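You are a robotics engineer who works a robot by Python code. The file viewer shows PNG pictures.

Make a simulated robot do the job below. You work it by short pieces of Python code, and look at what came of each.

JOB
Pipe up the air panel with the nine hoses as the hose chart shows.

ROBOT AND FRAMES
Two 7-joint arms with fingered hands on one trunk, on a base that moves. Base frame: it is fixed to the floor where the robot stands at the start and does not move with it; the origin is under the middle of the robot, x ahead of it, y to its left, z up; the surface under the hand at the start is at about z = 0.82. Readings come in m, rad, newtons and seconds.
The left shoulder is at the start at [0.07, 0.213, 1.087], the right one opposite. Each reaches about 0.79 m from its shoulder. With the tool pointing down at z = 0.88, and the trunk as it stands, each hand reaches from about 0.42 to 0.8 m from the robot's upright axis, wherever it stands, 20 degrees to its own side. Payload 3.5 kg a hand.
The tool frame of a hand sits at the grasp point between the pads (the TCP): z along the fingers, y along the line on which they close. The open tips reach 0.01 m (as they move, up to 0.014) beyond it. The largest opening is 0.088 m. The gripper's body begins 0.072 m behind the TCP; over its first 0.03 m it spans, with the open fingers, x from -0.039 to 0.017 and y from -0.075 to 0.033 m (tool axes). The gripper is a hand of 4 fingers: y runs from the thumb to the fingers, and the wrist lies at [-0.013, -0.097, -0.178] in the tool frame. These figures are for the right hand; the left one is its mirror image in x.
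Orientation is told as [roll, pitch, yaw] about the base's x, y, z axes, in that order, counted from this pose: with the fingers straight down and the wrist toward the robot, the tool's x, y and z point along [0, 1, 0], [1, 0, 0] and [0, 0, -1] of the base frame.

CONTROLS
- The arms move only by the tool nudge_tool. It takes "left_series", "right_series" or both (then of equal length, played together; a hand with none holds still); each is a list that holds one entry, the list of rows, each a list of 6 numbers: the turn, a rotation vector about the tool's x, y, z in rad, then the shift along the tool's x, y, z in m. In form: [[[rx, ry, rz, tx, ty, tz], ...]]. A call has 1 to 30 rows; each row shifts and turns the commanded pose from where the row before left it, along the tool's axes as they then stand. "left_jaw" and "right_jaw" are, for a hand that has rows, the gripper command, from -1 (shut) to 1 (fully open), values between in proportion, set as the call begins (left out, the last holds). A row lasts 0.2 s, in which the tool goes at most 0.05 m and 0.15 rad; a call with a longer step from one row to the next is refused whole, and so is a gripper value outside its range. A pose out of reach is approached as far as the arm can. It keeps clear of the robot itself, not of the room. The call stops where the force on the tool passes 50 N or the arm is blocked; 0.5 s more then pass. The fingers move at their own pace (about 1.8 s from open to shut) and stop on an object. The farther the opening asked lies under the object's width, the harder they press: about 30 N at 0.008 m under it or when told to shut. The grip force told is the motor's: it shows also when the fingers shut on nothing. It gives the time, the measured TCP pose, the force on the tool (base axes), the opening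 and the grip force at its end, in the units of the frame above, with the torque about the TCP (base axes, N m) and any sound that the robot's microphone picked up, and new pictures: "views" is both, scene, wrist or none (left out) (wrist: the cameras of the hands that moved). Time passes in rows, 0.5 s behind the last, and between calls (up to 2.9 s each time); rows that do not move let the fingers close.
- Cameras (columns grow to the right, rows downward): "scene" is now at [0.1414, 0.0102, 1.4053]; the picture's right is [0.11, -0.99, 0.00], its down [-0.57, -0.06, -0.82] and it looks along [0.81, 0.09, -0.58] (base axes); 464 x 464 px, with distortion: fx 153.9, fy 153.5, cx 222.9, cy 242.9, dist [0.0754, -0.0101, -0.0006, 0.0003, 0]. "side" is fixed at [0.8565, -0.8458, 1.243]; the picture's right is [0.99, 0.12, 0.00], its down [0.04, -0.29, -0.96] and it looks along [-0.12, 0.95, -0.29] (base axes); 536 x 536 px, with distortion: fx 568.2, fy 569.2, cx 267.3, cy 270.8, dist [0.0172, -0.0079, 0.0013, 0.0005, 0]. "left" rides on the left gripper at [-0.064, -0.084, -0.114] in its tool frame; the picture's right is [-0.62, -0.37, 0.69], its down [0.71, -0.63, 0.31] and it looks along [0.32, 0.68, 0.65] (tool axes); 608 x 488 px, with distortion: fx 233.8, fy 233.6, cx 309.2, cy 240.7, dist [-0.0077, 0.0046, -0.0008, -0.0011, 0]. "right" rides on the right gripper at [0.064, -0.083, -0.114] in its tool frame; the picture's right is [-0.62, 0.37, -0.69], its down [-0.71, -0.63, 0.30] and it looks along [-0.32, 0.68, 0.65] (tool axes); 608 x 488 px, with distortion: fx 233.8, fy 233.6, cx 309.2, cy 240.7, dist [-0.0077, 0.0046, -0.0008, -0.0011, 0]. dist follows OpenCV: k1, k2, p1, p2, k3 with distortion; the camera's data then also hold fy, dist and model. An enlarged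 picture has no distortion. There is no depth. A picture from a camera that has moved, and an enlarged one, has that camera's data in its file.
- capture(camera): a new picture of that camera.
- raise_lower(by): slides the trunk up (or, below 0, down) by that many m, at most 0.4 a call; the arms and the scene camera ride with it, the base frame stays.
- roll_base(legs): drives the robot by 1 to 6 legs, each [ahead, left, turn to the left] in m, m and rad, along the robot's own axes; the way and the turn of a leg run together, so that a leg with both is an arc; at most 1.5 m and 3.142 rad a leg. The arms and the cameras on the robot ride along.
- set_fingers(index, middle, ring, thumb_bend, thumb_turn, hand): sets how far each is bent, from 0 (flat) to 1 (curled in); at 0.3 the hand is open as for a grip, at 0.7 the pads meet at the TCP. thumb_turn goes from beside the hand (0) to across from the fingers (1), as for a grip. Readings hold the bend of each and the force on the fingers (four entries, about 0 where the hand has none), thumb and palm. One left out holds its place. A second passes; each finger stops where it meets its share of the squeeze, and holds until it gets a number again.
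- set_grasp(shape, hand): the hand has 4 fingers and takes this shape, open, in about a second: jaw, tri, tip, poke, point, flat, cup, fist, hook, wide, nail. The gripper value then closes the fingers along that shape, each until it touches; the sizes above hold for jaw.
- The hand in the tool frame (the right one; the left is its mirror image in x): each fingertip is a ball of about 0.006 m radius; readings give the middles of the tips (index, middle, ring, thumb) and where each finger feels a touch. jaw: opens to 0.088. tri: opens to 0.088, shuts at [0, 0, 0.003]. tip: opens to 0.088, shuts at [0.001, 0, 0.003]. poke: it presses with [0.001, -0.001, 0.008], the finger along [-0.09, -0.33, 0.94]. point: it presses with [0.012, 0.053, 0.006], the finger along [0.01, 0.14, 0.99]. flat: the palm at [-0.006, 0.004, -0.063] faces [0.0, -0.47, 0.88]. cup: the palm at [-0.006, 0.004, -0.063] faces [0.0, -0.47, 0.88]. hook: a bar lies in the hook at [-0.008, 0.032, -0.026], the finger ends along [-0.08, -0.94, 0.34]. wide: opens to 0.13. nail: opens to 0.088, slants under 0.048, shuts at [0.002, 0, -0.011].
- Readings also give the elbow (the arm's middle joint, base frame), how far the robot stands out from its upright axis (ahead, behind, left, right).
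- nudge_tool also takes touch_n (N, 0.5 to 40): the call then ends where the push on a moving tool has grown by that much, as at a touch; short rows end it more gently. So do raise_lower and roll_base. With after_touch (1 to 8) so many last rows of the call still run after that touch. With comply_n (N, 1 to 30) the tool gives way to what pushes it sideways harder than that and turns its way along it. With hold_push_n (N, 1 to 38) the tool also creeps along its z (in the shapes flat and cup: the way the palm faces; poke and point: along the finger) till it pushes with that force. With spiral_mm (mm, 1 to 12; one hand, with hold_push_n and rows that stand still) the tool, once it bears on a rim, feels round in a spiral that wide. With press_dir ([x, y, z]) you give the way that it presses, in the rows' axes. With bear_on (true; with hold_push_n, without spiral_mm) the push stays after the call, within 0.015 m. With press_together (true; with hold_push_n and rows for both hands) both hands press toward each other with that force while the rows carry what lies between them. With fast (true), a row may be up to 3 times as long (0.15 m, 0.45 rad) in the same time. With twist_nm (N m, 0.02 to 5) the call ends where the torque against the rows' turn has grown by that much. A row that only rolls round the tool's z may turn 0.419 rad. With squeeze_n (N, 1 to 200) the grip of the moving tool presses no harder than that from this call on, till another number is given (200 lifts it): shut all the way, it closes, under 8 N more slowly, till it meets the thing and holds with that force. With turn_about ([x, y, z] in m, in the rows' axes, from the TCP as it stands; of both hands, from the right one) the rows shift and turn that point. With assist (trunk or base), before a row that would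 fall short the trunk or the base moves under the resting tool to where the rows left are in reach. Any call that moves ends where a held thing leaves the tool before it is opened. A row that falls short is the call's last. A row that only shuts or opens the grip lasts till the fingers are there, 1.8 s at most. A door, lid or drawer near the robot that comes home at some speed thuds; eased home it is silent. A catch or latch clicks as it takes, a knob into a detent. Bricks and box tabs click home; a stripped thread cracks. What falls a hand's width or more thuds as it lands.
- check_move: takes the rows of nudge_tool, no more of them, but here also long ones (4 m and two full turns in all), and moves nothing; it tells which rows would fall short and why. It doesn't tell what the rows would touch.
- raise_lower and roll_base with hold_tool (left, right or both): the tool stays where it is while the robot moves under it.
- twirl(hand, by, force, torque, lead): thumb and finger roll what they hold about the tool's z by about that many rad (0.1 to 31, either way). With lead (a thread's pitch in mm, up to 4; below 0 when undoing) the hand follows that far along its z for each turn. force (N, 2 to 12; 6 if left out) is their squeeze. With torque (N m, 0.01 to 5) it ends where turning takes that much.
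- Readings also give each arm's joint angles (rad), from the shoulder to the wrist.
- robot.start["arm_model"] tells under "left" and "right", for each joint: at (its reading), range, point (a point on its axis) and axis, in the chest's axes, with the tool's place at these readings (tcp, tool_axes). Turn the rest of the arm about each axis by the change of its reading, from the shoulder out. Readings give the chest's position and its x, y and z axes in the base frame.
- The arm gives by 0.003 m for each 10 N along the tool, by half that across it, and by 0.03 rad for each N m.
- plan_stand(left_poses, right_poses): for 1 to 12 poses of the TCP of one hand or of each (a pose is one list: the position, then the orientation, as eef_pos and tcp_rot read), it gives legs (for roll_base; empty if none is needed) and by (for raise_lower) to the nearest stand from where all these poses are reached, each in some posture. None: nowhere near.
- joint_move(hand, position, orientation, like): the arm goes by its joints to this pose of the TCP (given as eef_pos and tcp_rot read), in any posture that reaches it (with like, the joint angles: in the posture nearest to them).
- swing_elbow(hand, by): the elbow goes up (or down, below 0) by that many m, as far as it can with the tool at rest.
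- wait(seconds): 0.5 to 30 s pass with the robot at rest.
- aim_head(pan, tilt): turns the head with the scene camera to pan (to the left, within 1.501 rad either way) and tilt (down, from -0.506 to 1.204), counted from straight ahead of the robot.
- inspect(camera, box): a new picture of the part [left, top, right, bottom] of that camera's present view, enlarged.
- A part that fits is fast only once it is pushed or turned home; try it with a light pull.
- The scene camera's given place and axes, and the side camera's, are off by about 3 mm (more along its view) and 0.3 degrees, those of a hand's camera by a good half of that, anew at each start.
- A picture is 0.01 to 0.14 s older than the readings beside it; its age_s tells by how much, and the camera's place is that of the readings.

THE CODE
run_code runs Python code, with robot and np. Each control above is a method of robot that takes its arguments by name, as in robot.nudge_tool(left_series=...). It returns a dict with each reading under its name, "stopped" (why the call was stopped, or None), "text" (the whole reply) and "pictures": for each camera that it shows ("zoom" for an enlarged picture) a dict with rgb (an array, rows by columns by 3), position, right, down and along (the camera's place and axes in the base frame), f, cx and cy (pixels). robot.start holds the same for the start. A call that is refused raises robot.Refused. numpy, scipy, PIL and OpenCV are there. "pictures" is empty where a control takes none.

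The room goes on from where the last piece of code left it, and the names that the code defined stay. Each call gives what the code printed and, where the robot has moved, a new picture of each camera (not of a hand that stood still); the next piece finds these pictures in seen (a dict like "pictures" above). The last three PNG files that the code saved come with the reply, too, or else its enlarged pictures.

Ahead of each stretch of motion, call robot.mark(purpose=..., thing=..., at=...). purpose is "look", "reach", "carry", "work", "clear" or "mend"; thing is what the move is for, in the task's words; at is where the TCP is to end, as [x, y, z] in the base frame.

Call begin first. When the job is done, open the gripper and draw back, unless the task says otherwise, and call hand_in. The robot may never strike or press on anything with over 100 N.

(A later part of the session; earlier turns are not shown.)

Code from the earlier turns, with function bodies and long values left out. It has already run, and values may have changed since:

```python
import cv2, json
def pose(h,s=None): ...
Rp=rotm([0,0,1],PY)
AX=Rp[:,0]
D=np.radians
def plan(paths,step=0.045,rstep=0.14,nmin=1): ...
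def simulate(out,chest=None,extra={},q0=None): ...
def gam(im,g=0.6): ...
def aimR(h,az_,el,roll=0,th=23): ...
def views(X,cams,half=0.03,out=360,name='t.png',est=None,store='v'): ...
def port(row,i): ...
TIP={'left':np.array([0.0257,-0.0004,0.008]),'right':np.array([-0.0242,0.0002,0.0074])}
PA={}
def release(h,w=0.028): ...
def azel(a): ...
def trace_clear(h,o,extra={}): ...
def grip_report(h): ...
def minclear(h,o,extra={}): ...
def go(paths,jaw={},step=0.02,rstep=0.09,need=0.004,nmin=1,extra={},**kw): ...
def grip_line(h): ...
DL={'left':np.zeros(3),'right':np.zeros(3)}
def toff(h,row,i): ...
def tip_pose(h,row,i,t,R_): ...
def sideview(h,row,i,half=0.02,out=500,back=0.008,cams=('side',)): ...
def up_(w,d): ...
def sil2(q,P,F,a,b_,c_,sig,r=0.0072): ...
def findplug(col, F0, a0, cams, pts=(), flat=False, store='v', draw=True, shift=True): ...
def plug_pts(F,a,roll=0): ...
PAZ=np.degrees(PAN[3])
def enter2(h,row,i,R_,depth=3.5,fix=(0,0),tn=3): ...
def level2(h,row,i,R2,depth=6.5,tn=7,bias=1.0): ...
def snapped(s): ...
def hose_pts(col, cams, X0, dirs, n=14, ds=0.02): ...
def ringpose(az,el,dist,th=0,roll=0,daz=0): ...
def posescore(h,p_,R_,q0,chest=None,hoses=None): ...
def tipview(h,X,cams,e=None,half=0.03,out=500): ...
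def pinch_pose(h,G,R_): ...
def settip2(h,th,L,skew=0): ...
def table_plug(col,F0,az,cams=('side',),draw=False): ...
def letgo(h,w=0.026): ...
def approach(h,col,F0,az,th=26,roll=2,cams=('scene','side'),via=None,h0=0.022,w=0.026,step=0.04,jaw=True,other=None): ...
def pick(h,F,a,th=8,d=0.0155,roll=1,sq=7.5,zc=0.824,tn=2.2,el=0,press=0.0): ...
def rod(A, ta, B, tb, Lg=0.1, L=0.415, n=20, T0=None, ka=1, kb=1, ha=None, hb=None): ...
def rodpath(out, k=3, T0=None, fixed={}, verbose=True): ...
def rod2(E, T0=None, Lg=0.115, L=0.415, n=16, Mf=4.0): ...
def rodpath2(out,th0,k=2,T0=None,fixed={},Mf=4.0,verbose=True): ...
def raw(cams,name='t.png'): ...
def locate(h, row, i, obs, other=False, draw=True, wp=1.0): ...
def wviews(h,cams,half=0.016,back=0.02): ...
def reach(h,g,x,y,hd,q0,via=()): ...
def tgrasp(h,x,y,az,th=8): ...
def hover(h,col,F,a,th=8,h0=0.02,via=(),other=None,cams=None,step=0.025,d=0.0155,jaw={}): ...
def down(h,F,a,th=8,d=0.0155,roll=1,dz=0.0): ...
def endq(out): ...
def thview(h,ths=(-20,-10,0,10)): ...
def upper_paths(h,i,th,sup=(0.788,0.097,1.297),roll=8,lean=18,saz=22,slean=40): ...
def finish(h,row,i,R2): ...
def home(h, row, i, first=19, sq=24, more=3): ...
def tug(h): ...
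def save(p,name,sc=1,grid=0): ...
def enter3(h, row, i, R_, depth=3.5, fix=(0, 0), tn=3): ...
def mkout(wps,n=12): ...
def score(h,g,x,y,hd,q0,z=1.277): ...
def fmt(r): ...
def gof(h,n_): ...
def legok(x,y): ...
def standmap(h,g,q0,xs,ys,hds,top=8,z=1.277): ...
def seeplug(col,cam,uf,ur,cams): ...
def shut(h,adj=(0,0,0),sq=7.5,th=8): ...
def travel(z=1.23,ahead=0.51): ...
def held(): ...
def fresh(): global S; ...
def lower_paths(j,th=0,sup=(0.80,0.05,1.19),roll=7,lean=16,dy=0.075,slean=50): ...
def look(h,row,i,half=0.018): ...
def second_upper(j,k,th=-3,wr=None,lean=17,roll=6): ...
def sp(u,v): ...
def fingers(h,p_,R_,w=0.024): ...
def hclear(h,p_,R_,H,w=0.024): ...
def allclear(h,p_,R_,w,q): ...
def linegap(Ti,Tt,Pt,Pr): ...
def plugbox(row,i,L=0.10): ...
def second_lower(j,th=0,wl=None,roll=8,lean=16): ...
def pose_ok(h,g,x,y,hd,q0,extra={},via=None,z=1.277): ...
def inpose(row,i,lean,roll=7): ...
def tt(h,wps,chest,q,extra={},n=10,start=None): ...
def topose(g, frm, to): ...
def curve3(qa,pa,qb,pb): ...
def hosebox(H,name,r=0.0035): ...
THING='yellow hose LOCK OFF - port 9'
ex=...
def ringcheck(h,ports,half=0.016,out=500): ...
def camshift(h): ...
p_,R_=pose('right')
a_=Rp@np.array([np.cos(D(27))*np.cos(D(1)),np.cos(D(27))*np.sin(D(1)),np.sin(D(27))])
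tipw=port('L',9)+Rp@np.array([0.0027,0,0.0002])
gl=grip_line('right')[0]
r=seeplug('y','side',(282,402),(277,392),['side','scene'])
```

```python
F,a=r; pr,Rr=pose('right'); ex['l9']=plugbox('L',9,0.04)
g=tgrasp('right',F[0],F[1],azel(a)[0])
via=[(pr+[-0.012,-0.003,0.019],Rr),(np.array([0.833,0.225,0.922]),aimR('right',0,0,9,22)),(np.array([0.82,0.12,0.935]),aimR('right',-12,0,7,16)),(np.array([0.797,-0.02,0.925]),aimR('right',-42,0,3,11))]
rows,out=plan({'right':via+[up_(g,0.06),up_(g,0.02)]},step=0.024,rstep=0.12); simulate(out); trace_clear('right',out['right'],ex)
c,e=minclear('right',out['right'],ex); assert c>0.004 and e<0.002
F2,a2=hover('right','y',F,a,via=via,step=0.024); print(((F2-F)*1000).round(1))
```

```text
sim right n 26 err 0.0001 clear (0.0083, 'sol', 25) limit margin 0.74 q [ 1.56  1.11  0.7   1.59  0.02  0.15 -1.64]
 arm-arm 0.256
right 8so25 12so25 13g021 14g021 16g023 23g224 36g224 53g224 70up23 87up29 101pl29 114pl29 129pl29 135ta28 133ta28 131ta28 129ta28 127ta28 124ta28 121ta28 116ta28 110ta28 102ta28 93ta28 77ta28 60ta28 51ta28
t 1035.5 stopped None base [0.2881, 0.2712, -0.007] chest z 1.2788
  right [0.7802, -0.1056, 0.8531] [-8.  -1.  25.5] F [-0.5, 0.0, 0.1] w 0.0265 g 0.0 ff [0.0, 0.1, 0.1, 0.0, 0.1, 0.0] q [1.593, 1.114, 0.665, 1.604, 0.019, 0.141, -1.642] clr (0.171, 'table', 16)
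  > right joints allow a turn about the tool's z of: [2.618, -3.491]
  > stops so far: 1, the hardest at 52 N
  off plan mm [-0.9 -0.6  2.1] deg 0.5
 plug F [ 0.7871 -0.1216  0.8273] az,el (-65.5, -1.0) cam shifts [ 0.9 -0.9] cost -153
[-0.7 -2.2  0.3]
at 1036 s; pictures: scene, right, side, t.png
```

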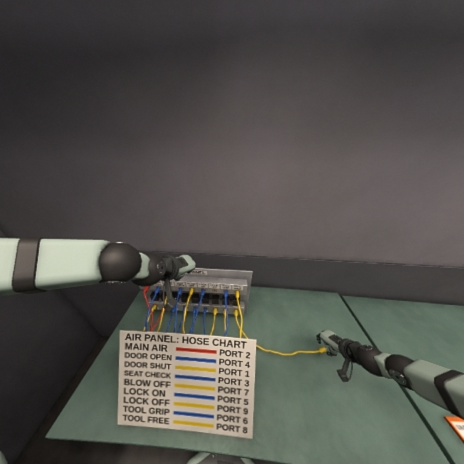

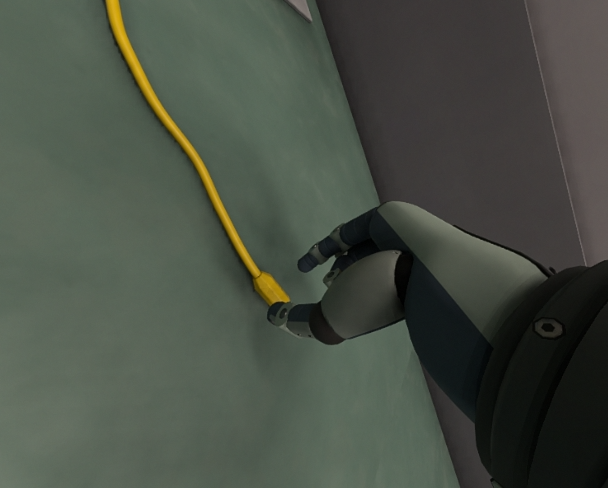

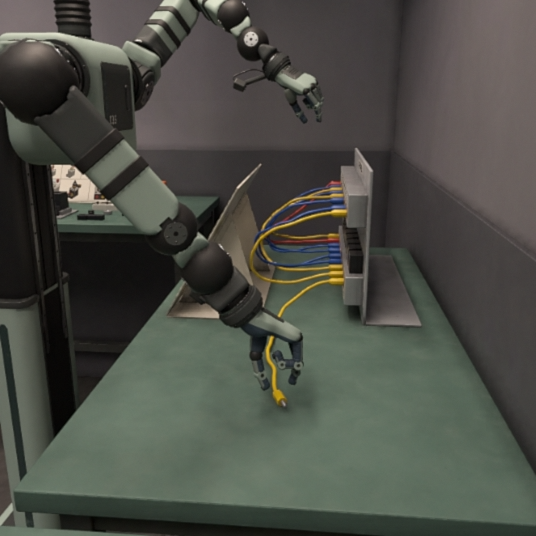

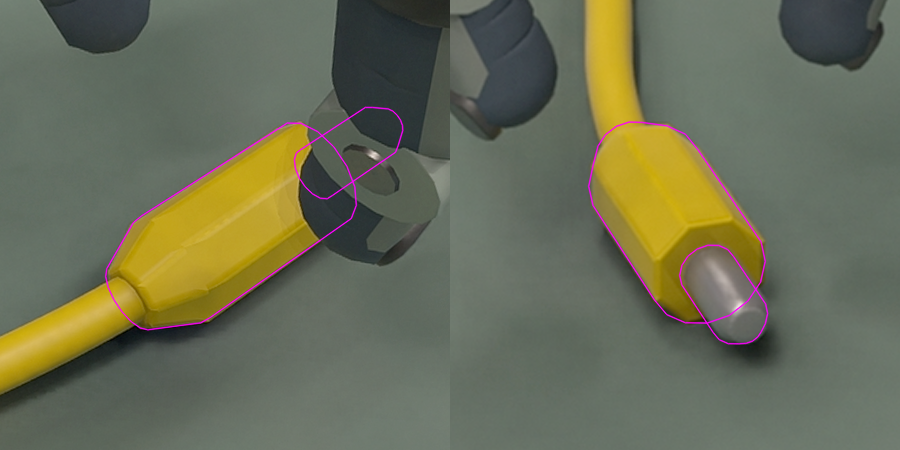

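```python
F,a=F2,a2; down('right',F,a,d=0.0155)
```

```text
t 1037.6 stopped None base [0.2881, 0.2712, -0.007] chest z 1.2788
  right [0.7805, -0.1085, 0.8318] [-7.8 -0.9 24.4] F [-0.5, -0.2, 0.5] w 0.0269 g 0.1 ff [0.0, 0.1, 0.1, 0.1, 0.8, 0.0] q [1.491, 1.079, 0.703, 1.538, -0.03, 0.145, -1.627] clr (0.149, 'table', 16)
  > right_touch: [-, -, -, [0.0024, -0.0237, 0.0107]]
  > right joints allow a turn about the tool's z of: [1.745, -3.84]
  > stops so far: 1, the hardest at 52 N
  off plan mm [-0.  -1.4  1.3] deg 0.2
  tips z [0.8288 0.8284] axis z 0.8276 fk-read [-1.4 -0.9  0. ]
at 1038 s; pictures: scene, right, side, t.png
```

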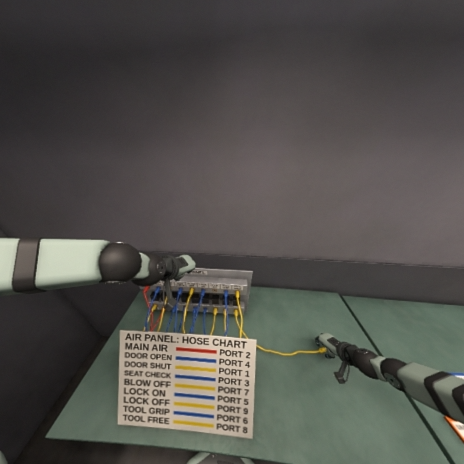

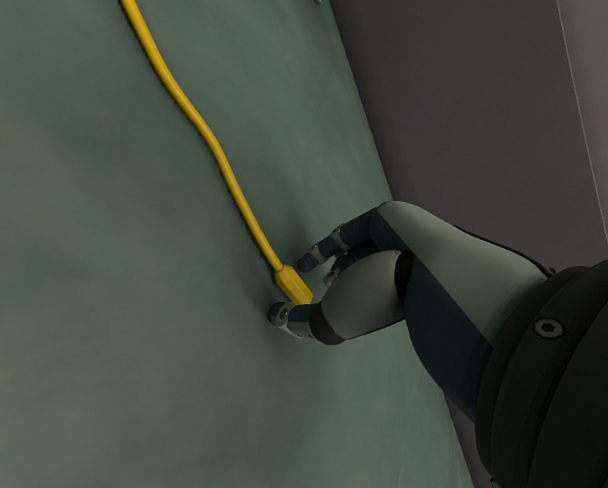

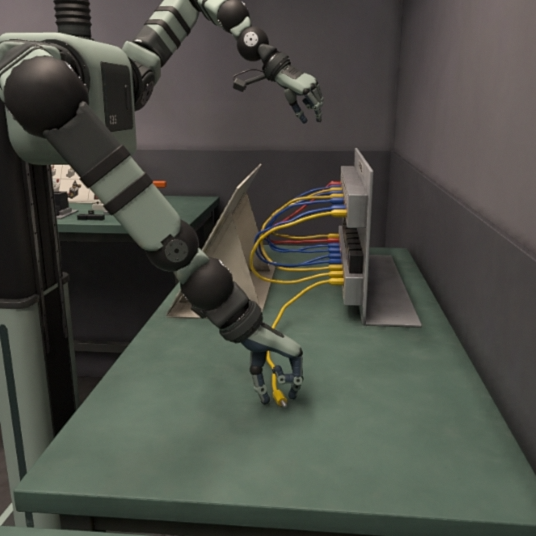

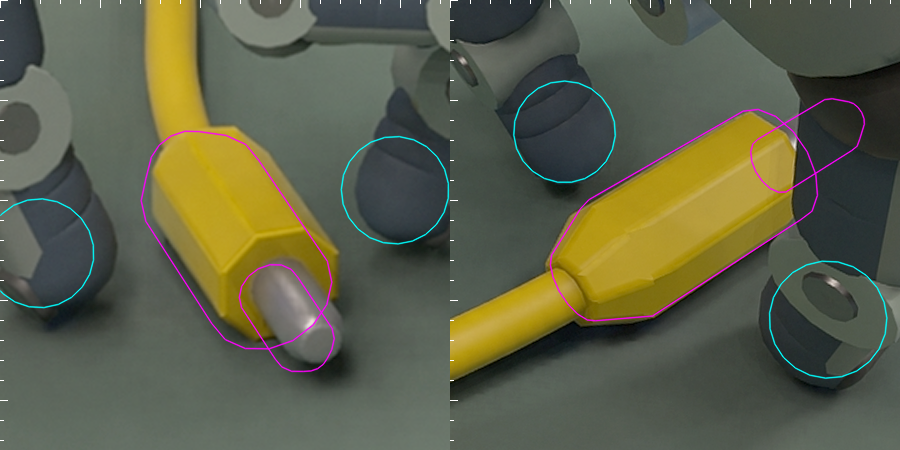

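```python
shut('right',adj=(0.1,0.4,0))
```

```text
t 1039.7 stopped None base [0.2881, 0.2712, -0.008] chest z 1.2788
  right [0.7805, -0.1088, 0.8319] [-7.8 -1.  24.4] F [0.4, -0.5, 2.0] w 0.0066 g 7.2 ff [9.9, 0.0, 0.0, 0.0, 7.7, 0.1] q [1.491, 1.079, 0.705, 1.538, -0.031, 0.145, -1.628] clr (0.1494, 'table', 16)
  > left_mean force: [-0.11, 0.05, 0.16]
  > right_mean force: [0.35, -0.09, 1.48]
  > right_touch: [[0.002, 0.0053, 0.0051], -, -, [-0.0009, -0.0103, 0.0036]]
  > right joints allow a turn about the tool's z of: [1.745, -3.491]
  > stops so far: 1, the hardest at 52 N
 tips [[1.5, 7.0, 4.3], [-6.3, -2.3, -47.0], [-1.3, -14.4, 1.8]] touch [[2.0, 5.3, 5.1], None, [-0.9, -10.3, 3.6]]
  tips z [0.8276 0.83  ]
at 1040 s; pictures: scene, right, side, t.png
```

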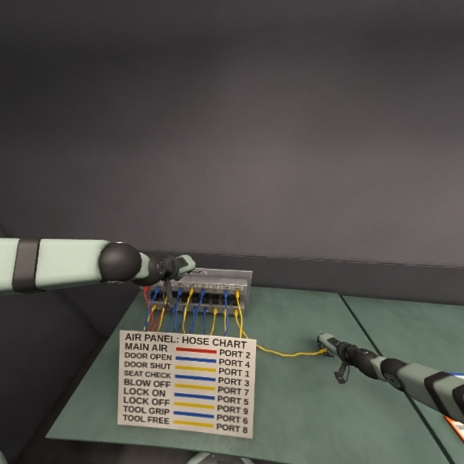

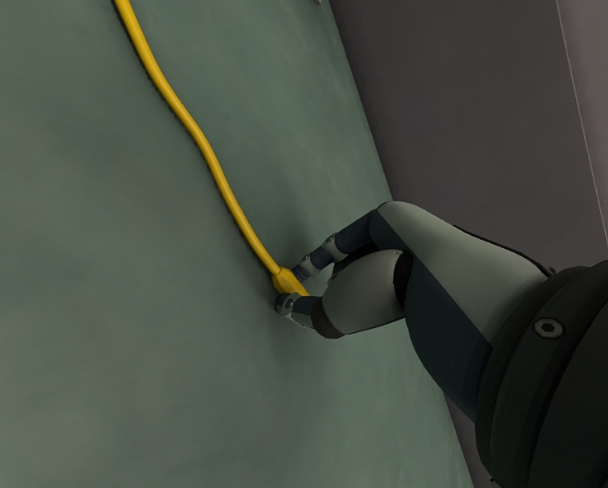

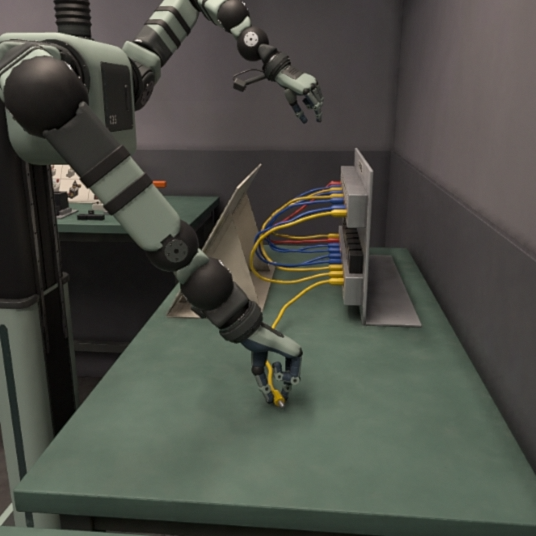

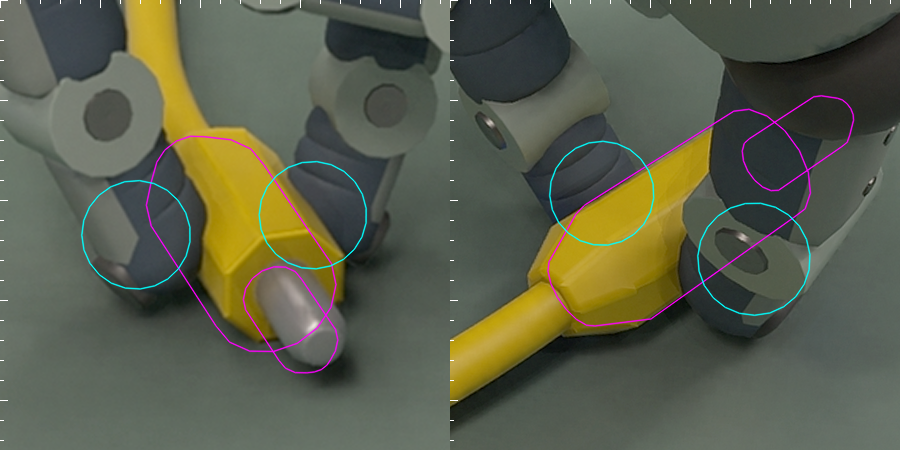

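```python
pr,Rr=pose('right'); settip2('right',2,0.0295); RU=aimR('right',PAZ-1,0,7,18); gU7=tip_pose('right','U',7,(-9,0,0),RU); print(gU7[0])
ex['u6']=plugbox('U',6,0.08)
W=[(pr+[0.003,0.012,0.05],aimR('right',-62,0,2,12)),(np.array([0.808,0.05,1.01]),aimR('right',-42,0,5,26)),(np.array([0.82,0.19,1.085]),aimR('right',-20,0,7,28)),(np.array([0.824,0.30,1.09]),aimR('right',-6,0,7,23)),(np.array([0.827,0.355,1.06]),aimR('right',-1,0,7,19)),gU7]
rows,out=plan({'right':W},step=0.02,rstep=0.08); simulate(out); trace_clear('right',out['right'],ex)
res,T0,th=rodpath2(out,(0,8),k=5,fixed={'left':('L',9)})
```

```text
[0.8322 0.3651 1.0272]
 sim right n 37 err 0.0001 clear (0.0176, 'up', 25) limit margin 0.41 q [ 1.77  0.18  1.05  1.45  0.28 -0.15 -1.8 ]
 arm-arm 0.075
right 33ta28 39ta28 52ta28 69ta28 84ta28 98ta28 111ta28 124ta28 136ta28 148ta28 159ta28 169ta28 165ch19 153ch19 141ch19 129ch19 121ch19 110up28 97up28 84up28 74up29 65up29 59up29 57up29 58up29 59up29 60up29 58ch19 58ch19 60ch19 61up29 60up25 53up25 44up25 34up25 24up25 19up25 13u628
0 r (-65.6, 0.4) th 7 ky 5 kp 3| mid [0.748 0.107 0.83 ] xmin 0.747 zmin 0.822 clear 0.002 table
5 r (-61.0, 18.5) th -5 ky 3 kp 3| mid [0.736 0.115 0.839] xmin 0.736 zmin 0.839 clear 0.019 table
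10 r (-54.9, 40.6) th -21 ky -1 kp 3| mid [0.725 0.133 0.834] xmin 0.725 zmin 0.834 clear 0.014 table
15 r (-49.3, 54.9) th -29 ky -6 kp 3| mid [0.719 0.148 0.839] xmin 0.719 zmin 0.834 clear 0.014 table
20 r (-39.3, 55.9) th -29 ky -10 kp 0| mid [0.702 0.165 0.879] xmin 0.702 zmin 0.854 clear 0.030 low
25 r (-23.7, 38.5) th -11 ky -5 kp -3| mid [0.674 0.237 0.932] xmin 0.674 zmin 0.871 clear 0.030 low
30 r (-11.8, 34.4) th -11 ky 1 kp -1| mid [0.678 0.305 0.935] xmin 0.678 zmin 0.875 clear 0.010 g1
35 r (-4.2, 29.8) th -12 ky 3 kp 2| mid [0.687 0.343 0.894] xmin 0.687 zmin 0.862 clear 0.022 g1
37 r (-3.2, 29.6) th -12 ky 4 kp 3| mid [0.689 0.344 0.878] xmin 0.689 zmin 0.855 clear 0.019 g1
at 1040 s; pictures: none, as the robot has not moved
```

```python
robot.mark(purpose='carry',thing=THING,at=gU7[0].tolist())
go({'right':W},step=0.0255,rstep=0.1,extra=ex); grip_report('right'); look('right','U',7); print(camshift('right').round(1))
```

```text
t 1046.6 stopped None base [0.2881, 0.2712, -0.007] chest z 1.2782
  right [0.8321, 0.3658, 1.0244] [-17.9  -7.   91.1] F [-0.2, -0.4, -0.9] w 0.0067 g 7.5 ff [8.2, 0.0, 0.1, 0.0, 8.0, 0.1] q [1.78, 0.187, 1.03, 1.466, 0.257, -0.143, -1.792] clr (0.096, 'plate', 16)
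  > right_touch: [[0.0011, 0.0042, 0.0039], -, -, [0.0008, -0.0094, 0.0032]]
  > right joints allow a turn about the tool's z of: [1.92, -1.396]
  > stops so far: 1, the hardest at 52 N
  off plan mm [-0.1  0.7 -2.8] deg 0.4
 tips [[0.8, 7.8, 4.3], [-6.6, -2.0, -49.5], [0.8, -13.2, 2.0]] touch [[1.1, 4.2, 3.9], None, [0.8, -9.4, 3.2]]
[-1.5  0.9 -1.5]
at 1047 s; pictures: scene, right, side, a.png, w.png
```

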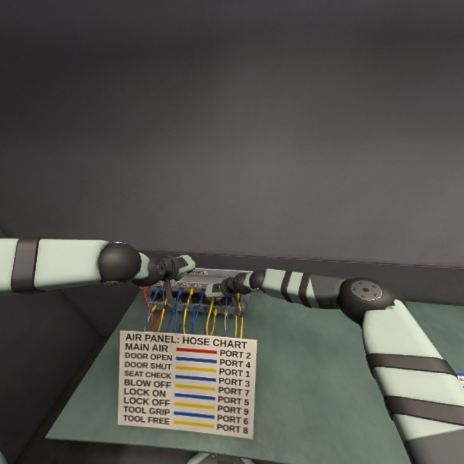

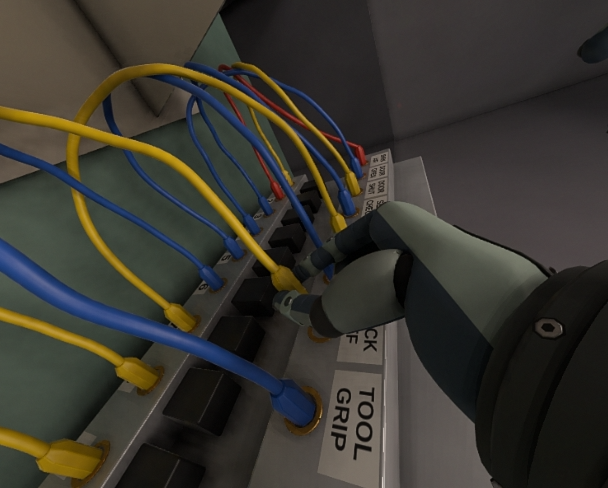

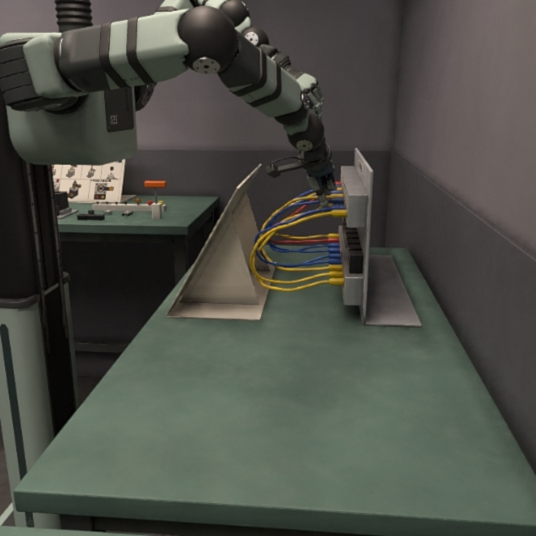

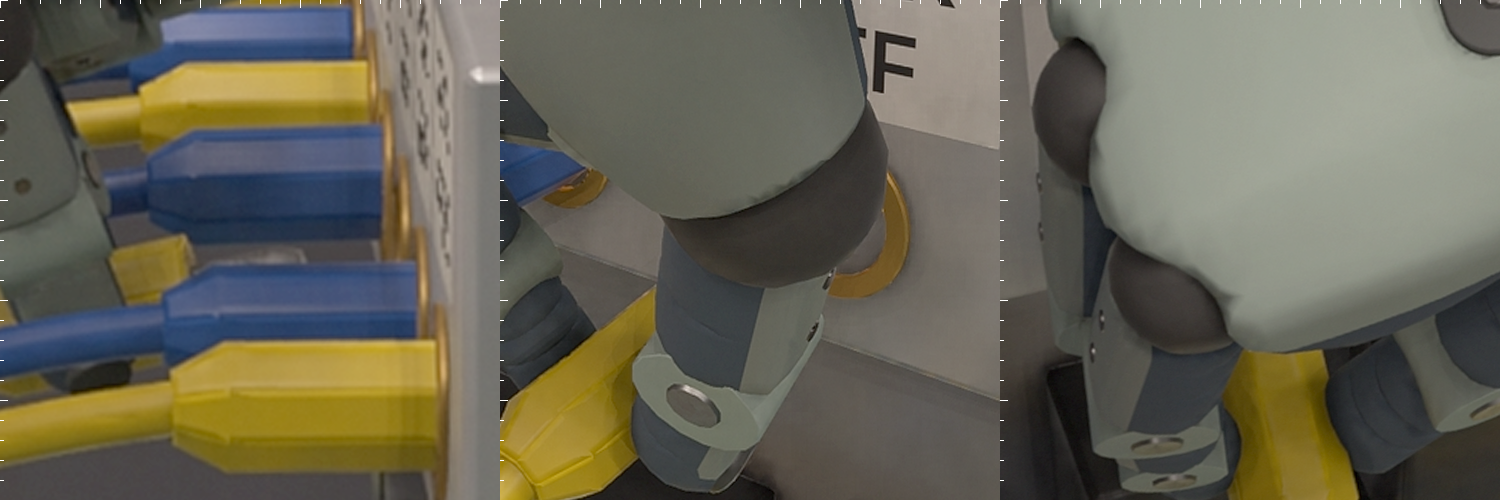

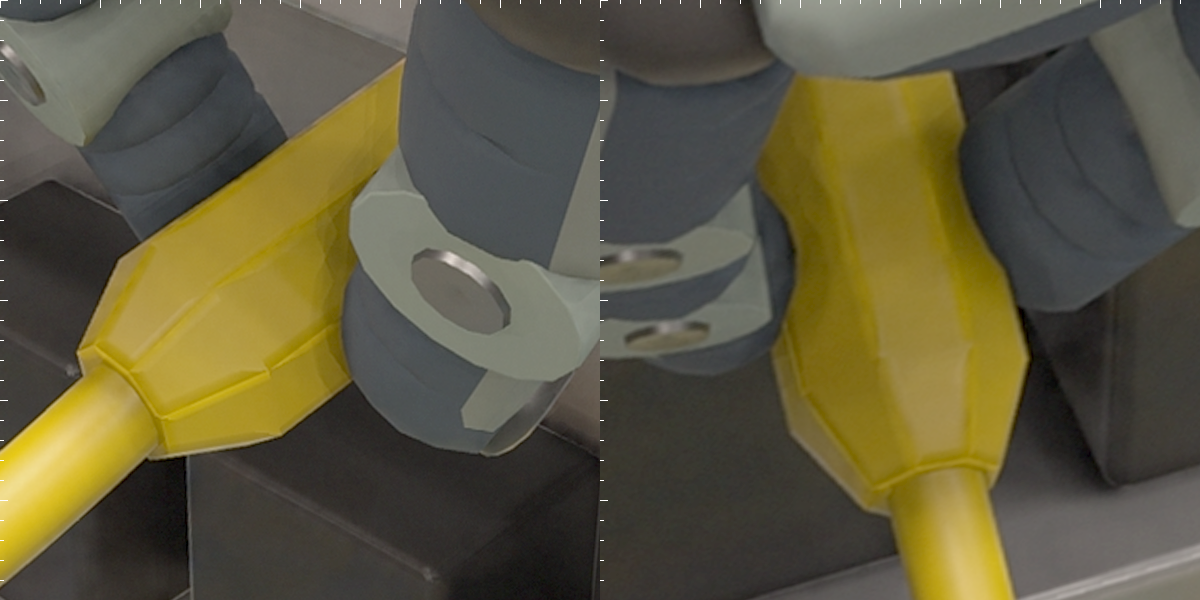

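```python
d=locate('right','U',7,[('side',(197,293),0),('side',(255,283),None),('side',((110,251),(187,236)),'dir'),('side',((212,261),(285,248)),'dir'),('w_right',(120,402),-0.0298),('w_right',((118,260),(404,60)),'dir'),('w_left',(340,484),-0.0298),('w_left',((218,80),(281,355)),'dir'),('w_left',((297,83),(367,340)),'dir'),('w_left',((350,72),(428,358)),'dir')],other=True)
```

```text
rings right U8(-0.4,-1.6|0.66) L6(-0.8,-0.6|0.65)
 rings left U6(-0.8,-0.4|0.65) L5(-0.8,-1.2|0.63)
right F_tool [-12.4  -3.3   4. ] tip_tool [-26.3  -4.2   5. ] theta 4.3  skew -3.8
  chi 3.6 hand offset [0.7 0.6 1.3] grip centre behind front 13.2 tip sd [0.3 0.6 0.3]
tip to port (in, left, up) mm [-11.    0.6  -2.8] plug yaw -6.2 pitch 13.0
at 1047 s; pictures: t.png
```

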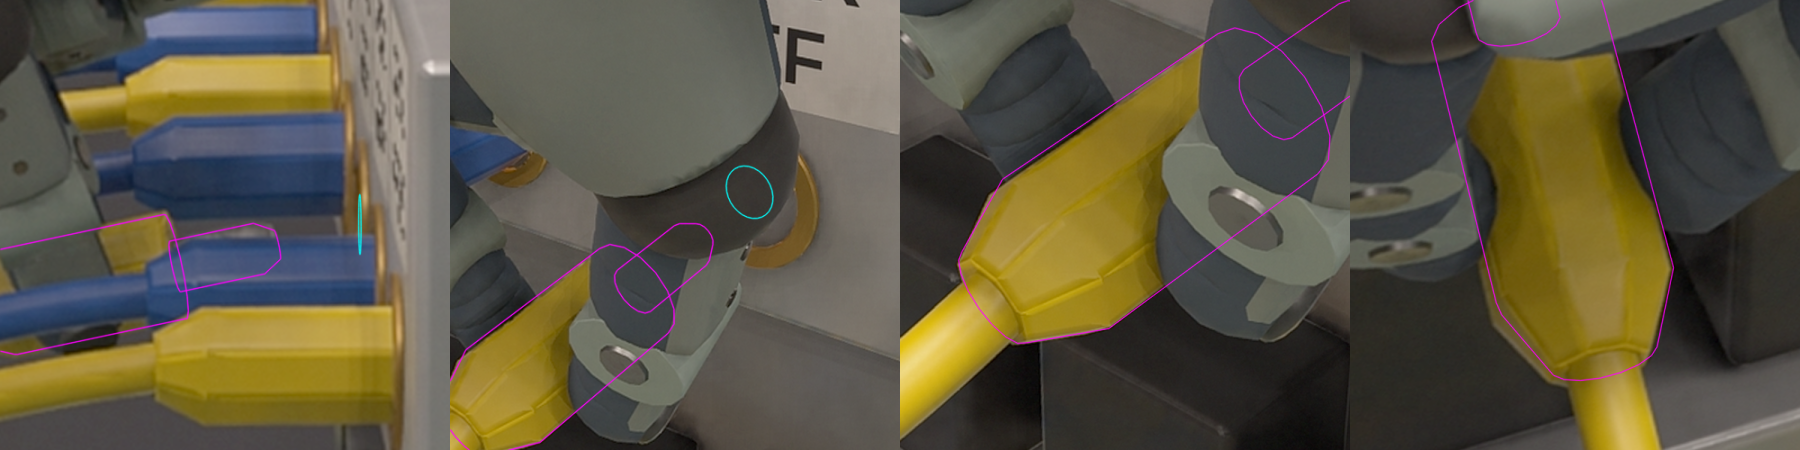

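```python
s=enter3('right','U',7,aimR('right',PAZ+2.5,0,7,20),fix=(-0.2,-0.2)); sideview('right','U',7,cams=('side','left'),back=0.012,half=0.025)
```

```text
tip to port (in, left, up) mm [-11.    0.6  -2.8] plug yaw -6.2 pitch 13.0
t 1048.4 stopped None base [0.2881, 0.2712, -0.007] chest z 1.2782
  right [0.8463, 0.3639, 1.0265] [-20.1  -6.8  94. ] F [-1.0, -0.7, -0.1] w 0.0069 g 7.3 ff [7.9, 0.1, 0.1, 0.0, 8.2, 0.0] q [1.775, 0.176, 1.009, 1.405, 0.223, -0.204, -1.854] clr (0.0839, 'plate', 16)
  > right_touch: [[0.0014, 0.0047, 0.0049], -, -, [0.001, -0.0093, 0.0021]]
  > right joints allow a turn about the tool's z of: [2.269, -1.222]
  > stops so far: 1, the hardest at 52 N
tip to port (in, left, up) mm [ 3.4 -0.4  0.2] plug yaw -3.6 pitch 15.1
 tips [[0.8, 7.8, 4.3], [-6.6, -2.0, -49.5], [0.8, -13.2, 2.0]] touch [[1.4, 4.7, 4.9], None, [1.0, -9.3, 2.1]]
at 1048 s; pictures: scene, right, side, t.png
```

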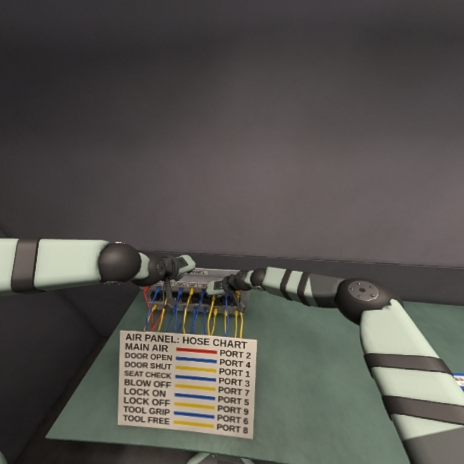

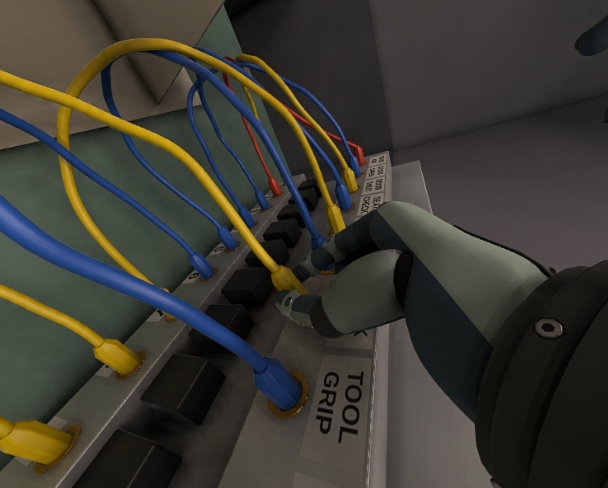

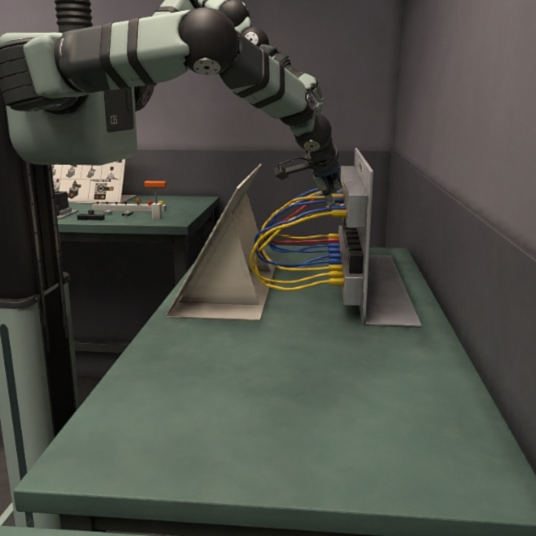

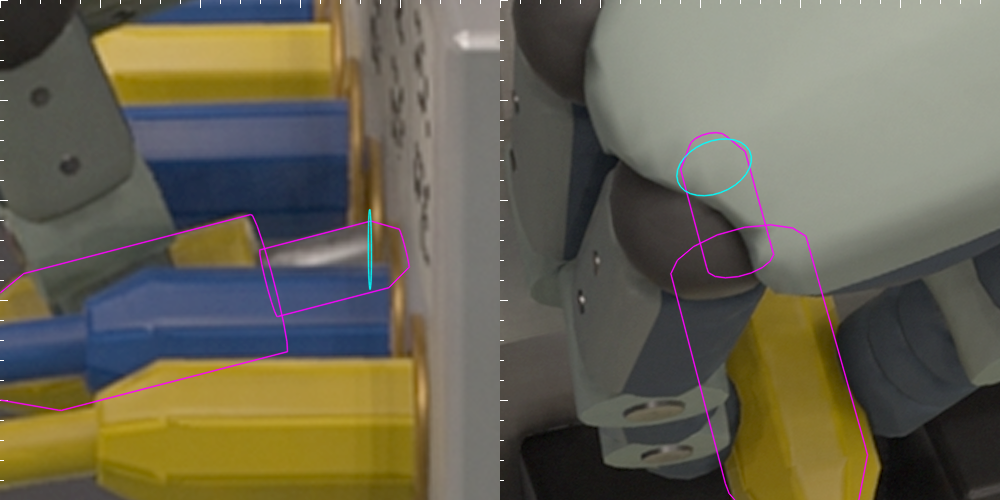

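```python
ok=finish('right','U',7,aimR('right',PAZ+3.5,0,6,33))
```

```text
t 1050.3 stopped None base [0.288, 0.2712, -0.007] chest z 1.2753
  right [0.8462, 0.363, 1.033] [-32.9  -6.   95.4] F [-3.8, -0.6, -1.6] w 0.0067 g 7.5 ff [7.7, 0.1, 0.1, 0.1, 7.6, 0.0] q [1.806, 0.22, 0.984, 1.571, 0.15, 0.059, -1.981] clr (0.0999, 'chart', 16)
  > right_touch: [[0.0005, 0.0053, 0.004], -, -, [0.0008, -0.0089, 0.0029]]
  > right joints allow a turn about the tool's z of: [3.142, -1.396]
  > stops so far: 1, the hardest at 52 N
tip to port (in, left, up) mm [ 5.   0.3 -0.3] plug yaw -0.0 pitch 0.0
t 1053.4 stopped None base [0.288, 0.2712, -0.007] chest z 1.2752
  right [0.8597, 0.3626, 1.0344] [-32.6  -6.2  95.7] F [-14.4, -0.7, -0.5] w 0.0037 g 24.2 ff [25.1, 0.0, 0.0, 0.1, 25.1, 0.1] q [1.794, 0.202, 0.976, 1.494, 0.14, -0.009, -1.988] clr (0.1004, 'plate', 16)
  > right_touch: [[0.001, 0.0056, 0.0045], -, -, [0.002, -0.0081, 0.0018]]
  > right joints allow a turn about the tool's z of: [2.967, -1.396]
  > heard: snap
  > stops so far: 1, the hardest at 52 N
 tips [[0.8, 7.8, 4.3], [-6.6, -2.0, -49.5], [2.0, -11.0, 1.6]] touch [[1.0, 5.6, 4.5], None, [2.0, -8.1, 1.8]]
SNAP
at 1053 s; pictures: scene, right, side, t.png
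```

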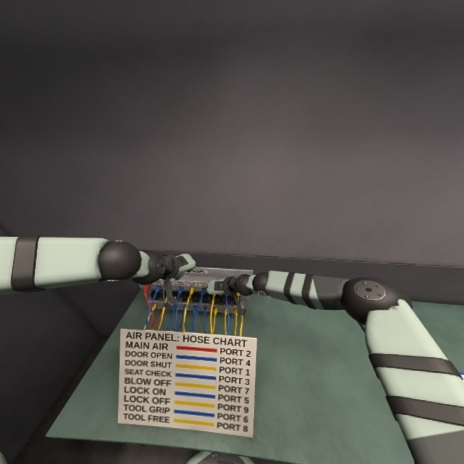

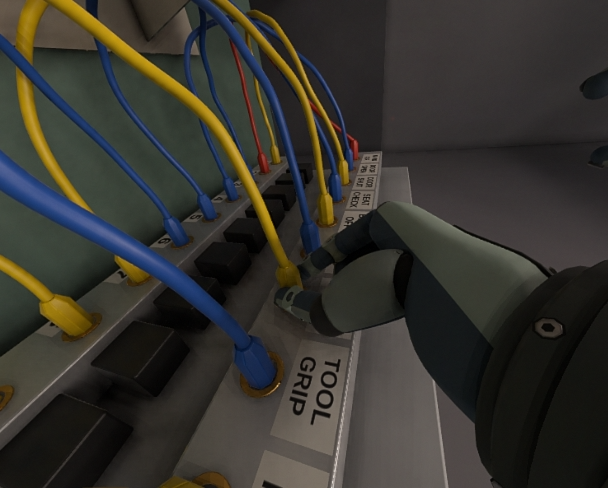

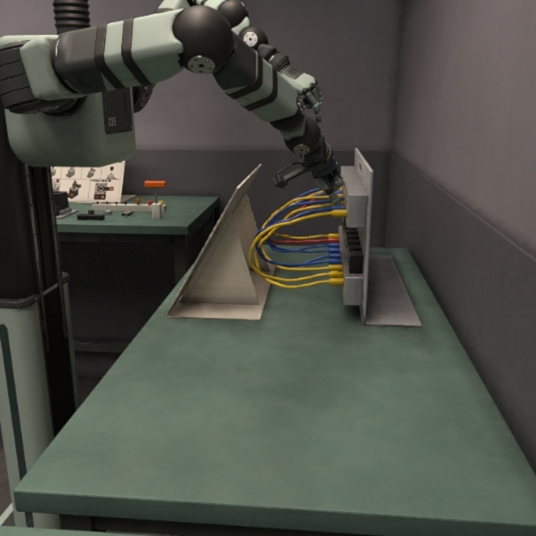

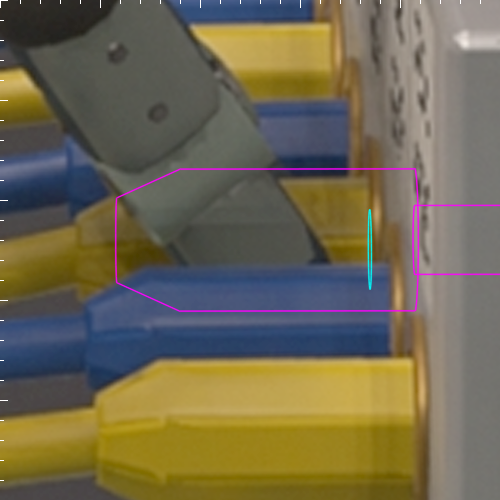

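```python
tug('right')
wr=(np.array([0.785,0.14,1.19]),aimR('right',-45,15,5,8))
robot.mark(purpose='clear',thing=THING,at=wr[0].tolist()); release('right',0.028)
pr,Rr=pose('right'); ex['u7']=plugbox('U',7,0.05)
W=[(pr+[-0.012,0,0.027],Rr),(np.array([0.822,0.31,1.11]),aimR('right',-10,0,6,28)),wr]
rows,out=plan({'right':W},step=0.025,rstep=0.1); simulate(out)
go({'right':W},step=0.025,rstep=0.1,need=0.003)
ql=robot.capture(camera='left')['pictures']['left']
z1=robot.inspect(camera='left',box=[340,40,608,488])['pictures']['zoom']; save(np.rot90(gam(z1['rgb'],0.75),-1).copy(),'t.png'); print(z1['rgb'].shape)
```

```text
t 1054.8 stopped None base [0.2883, 0.2712, -0.008] chest z 1.2751
  right [0.8539, 0.362, 1.032] [-33.2  -6.1  95. ] F [5.4, 1.2, -1.0] w 0.0048 g 14.8 ff [15.1, 0.0, 0.0, 0.1, 14.3, 0.1] q [1.808, 0.216, 0.972, 1.555, 0.138, 0.052, -1.979] clr (0.1027, 'chart', 16)
  > right_touch: [[0.0013, 0.0051, 0.0042], -, -, [-0.0018, -0.0079, 0.0029]]
  > right joints allow a turn about the tool's z of: [3.142, -1.396]
  > stops so far: 1, the hardest at 52 N
pull N 5.4
t 1057.7 stopped None base [0.2881, 0.2712, -0.007] chest z 1.2745
  right [0.8548, 0.3626, 1.035] [-33.   -6.1  95.1] F [0.3, 1.0, 0.7] w 0.0308 g 0.0 ff [0.0, 0.0, 0.1, 0.0, 0.0, 0.0] q [1.81, 0.213, 0.972, 1.55, 0.14, 0.047, -1.974] clr (0.104, 'chart', 16)
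  > left_mean force: [0.1, -0.11, -0.11]
  > right_mean force: [0.6, 0.34, 0.1]
  > right joints allow a turn about the tool's z of: [3.142, -1.396]
  > stops so far: 1, the hardest at 52 N
 sim right n 16 err 0.0001 clear (0.0071, 'up', 25) limit margin 0.32 q [ 2.43  0.72  1.04  2.19  0.87  0.17 -1.03]
 arm-arm 0.060
t 1061.4 stopped None base [0.2881, 0.2712, -0.007] chest z 1.2746
  right [0.7816, 0.1375, 1.1885] [-22.9  -4.8  46.8] F [0.1, -0.6, 0.2] w 0.0308 g 0.2 ff [0.1, 0.0, 0.1, 0.0, 0.2, 0.0] q [2.459, 0.728, 1.018, 2.213, 0.855, 0.168, -1.035] clr (0.2447, 'chart', 16)
  > right joints allow a turn about the tool's z of: [1.92, -2.269]
  > stops so far: 1, the hardest at 52 N
  off plan mm [-3.4 -2.5 -1.5] deg 0.5
(486, 608, 3)
at 1061 s; pictures: scene, right, side, t.png
```

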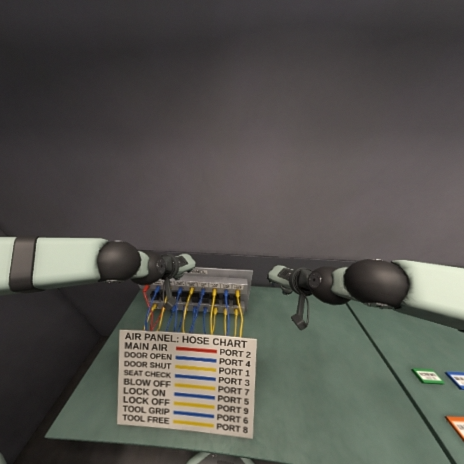

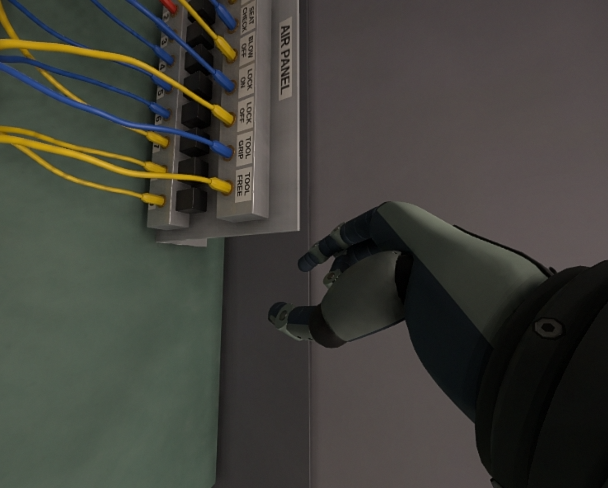

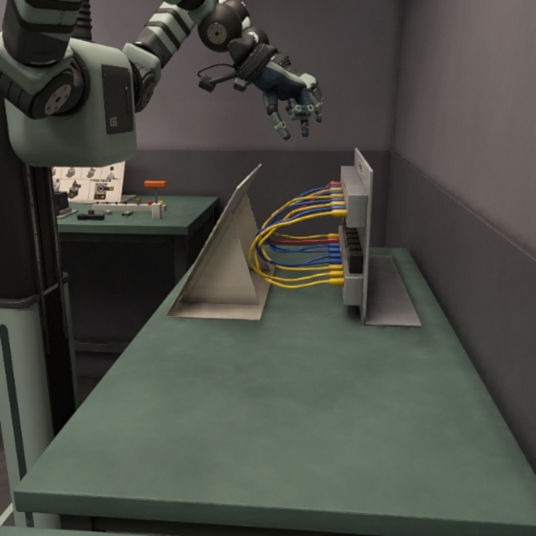

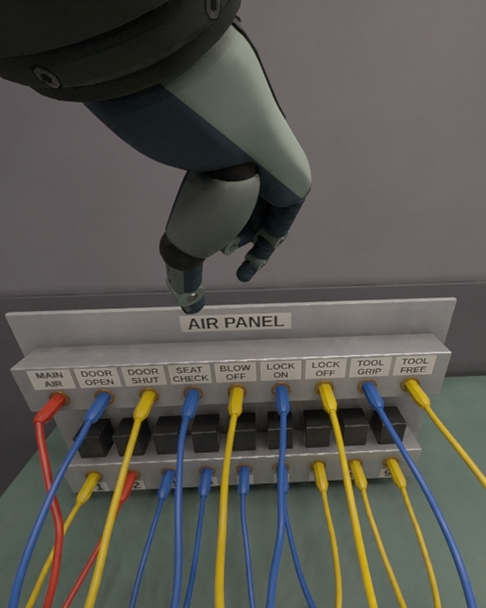

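```python
zc=robot.inspect(camera='scene',box=[110,320,265,445])['pictures']['zoom']
zu=robot.inspect(camera='side',box=[305,172,355,222])['pictures']['zoom']; zl=robot.inspect(camera='side',box=[300,228,362,290])['pictures']['zoom']
save(np.hstack([cv2.resize(zc['rgb'],(560,560)),cv2.resize(gam(zu['rgb'],0.8),(560,560)),cv2.resize(gam(zl['rgb'],0.8),(560,560))]),'a.png')
L=[]
for row in 'UL':
    L.append(np.hstack([views(port(row,i)-AX*0.012,['left'],half=0.022,out=196,name=None) for i in range(1,10)]))
save(np.vstack(L),'w.png')
im=views(port('U',1)-AX*0.04,['left','side','scene'],half=0.05,out=500,name=None); save(im,'t.png')
```

```text
at 1061 s; pictures: a.png, w.png, t.png
```

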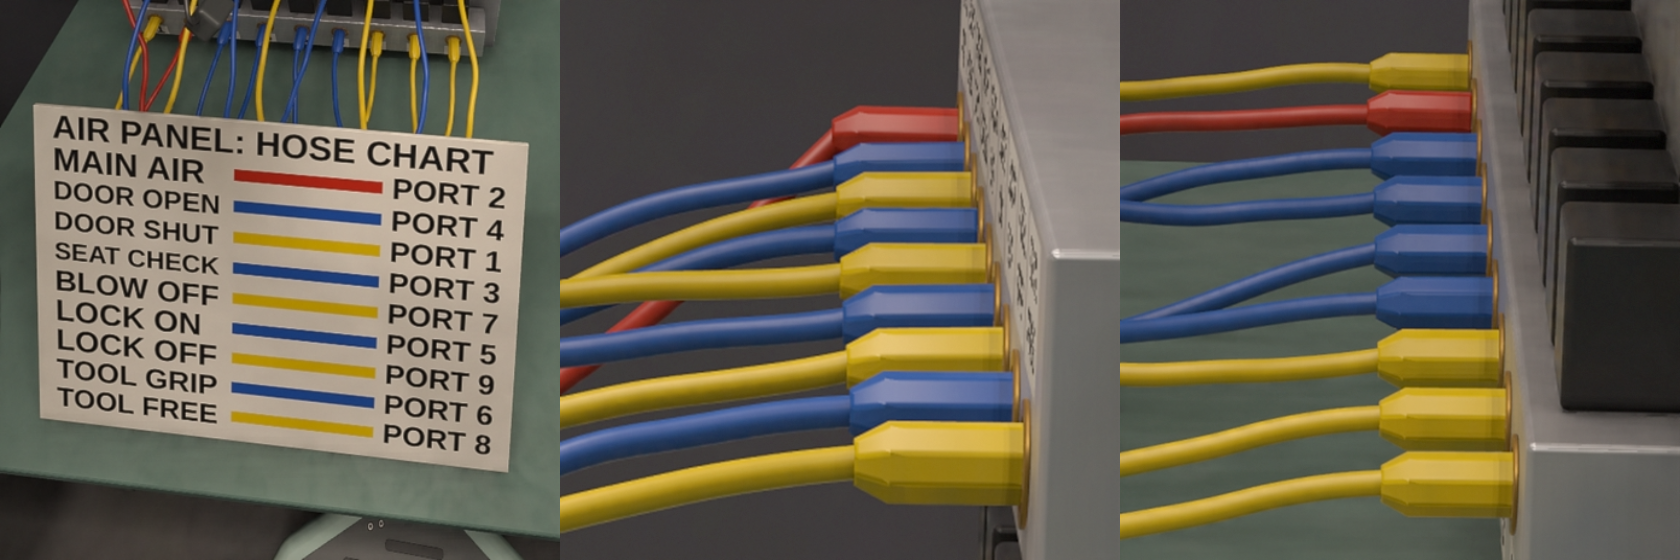

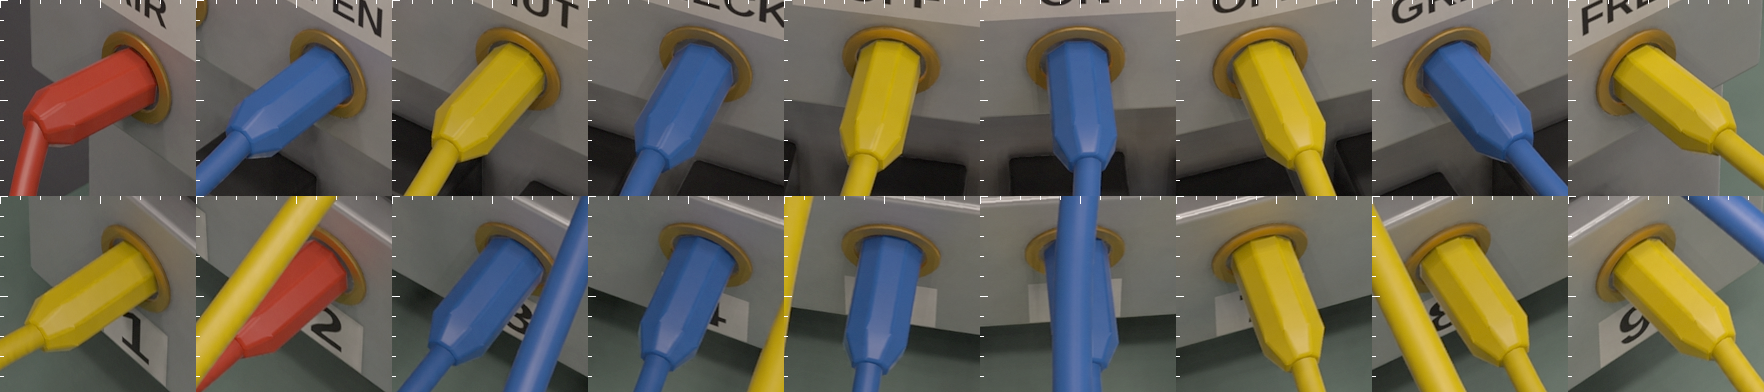

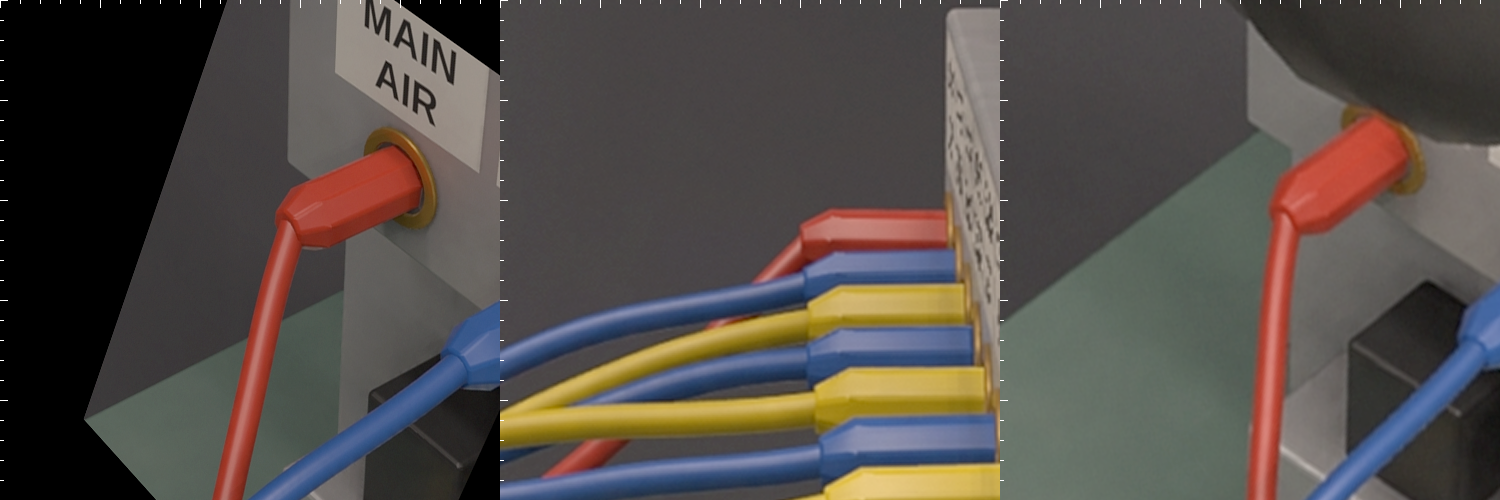

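```python
views(port('U',1)-AX*0.08+[0,0,-0.03],['left','side','scene'],half=0.085,out=600,name=None); raw(('left','side','scene'),'t.png')
```

```text
at 1061 s; pictures: t.png
```

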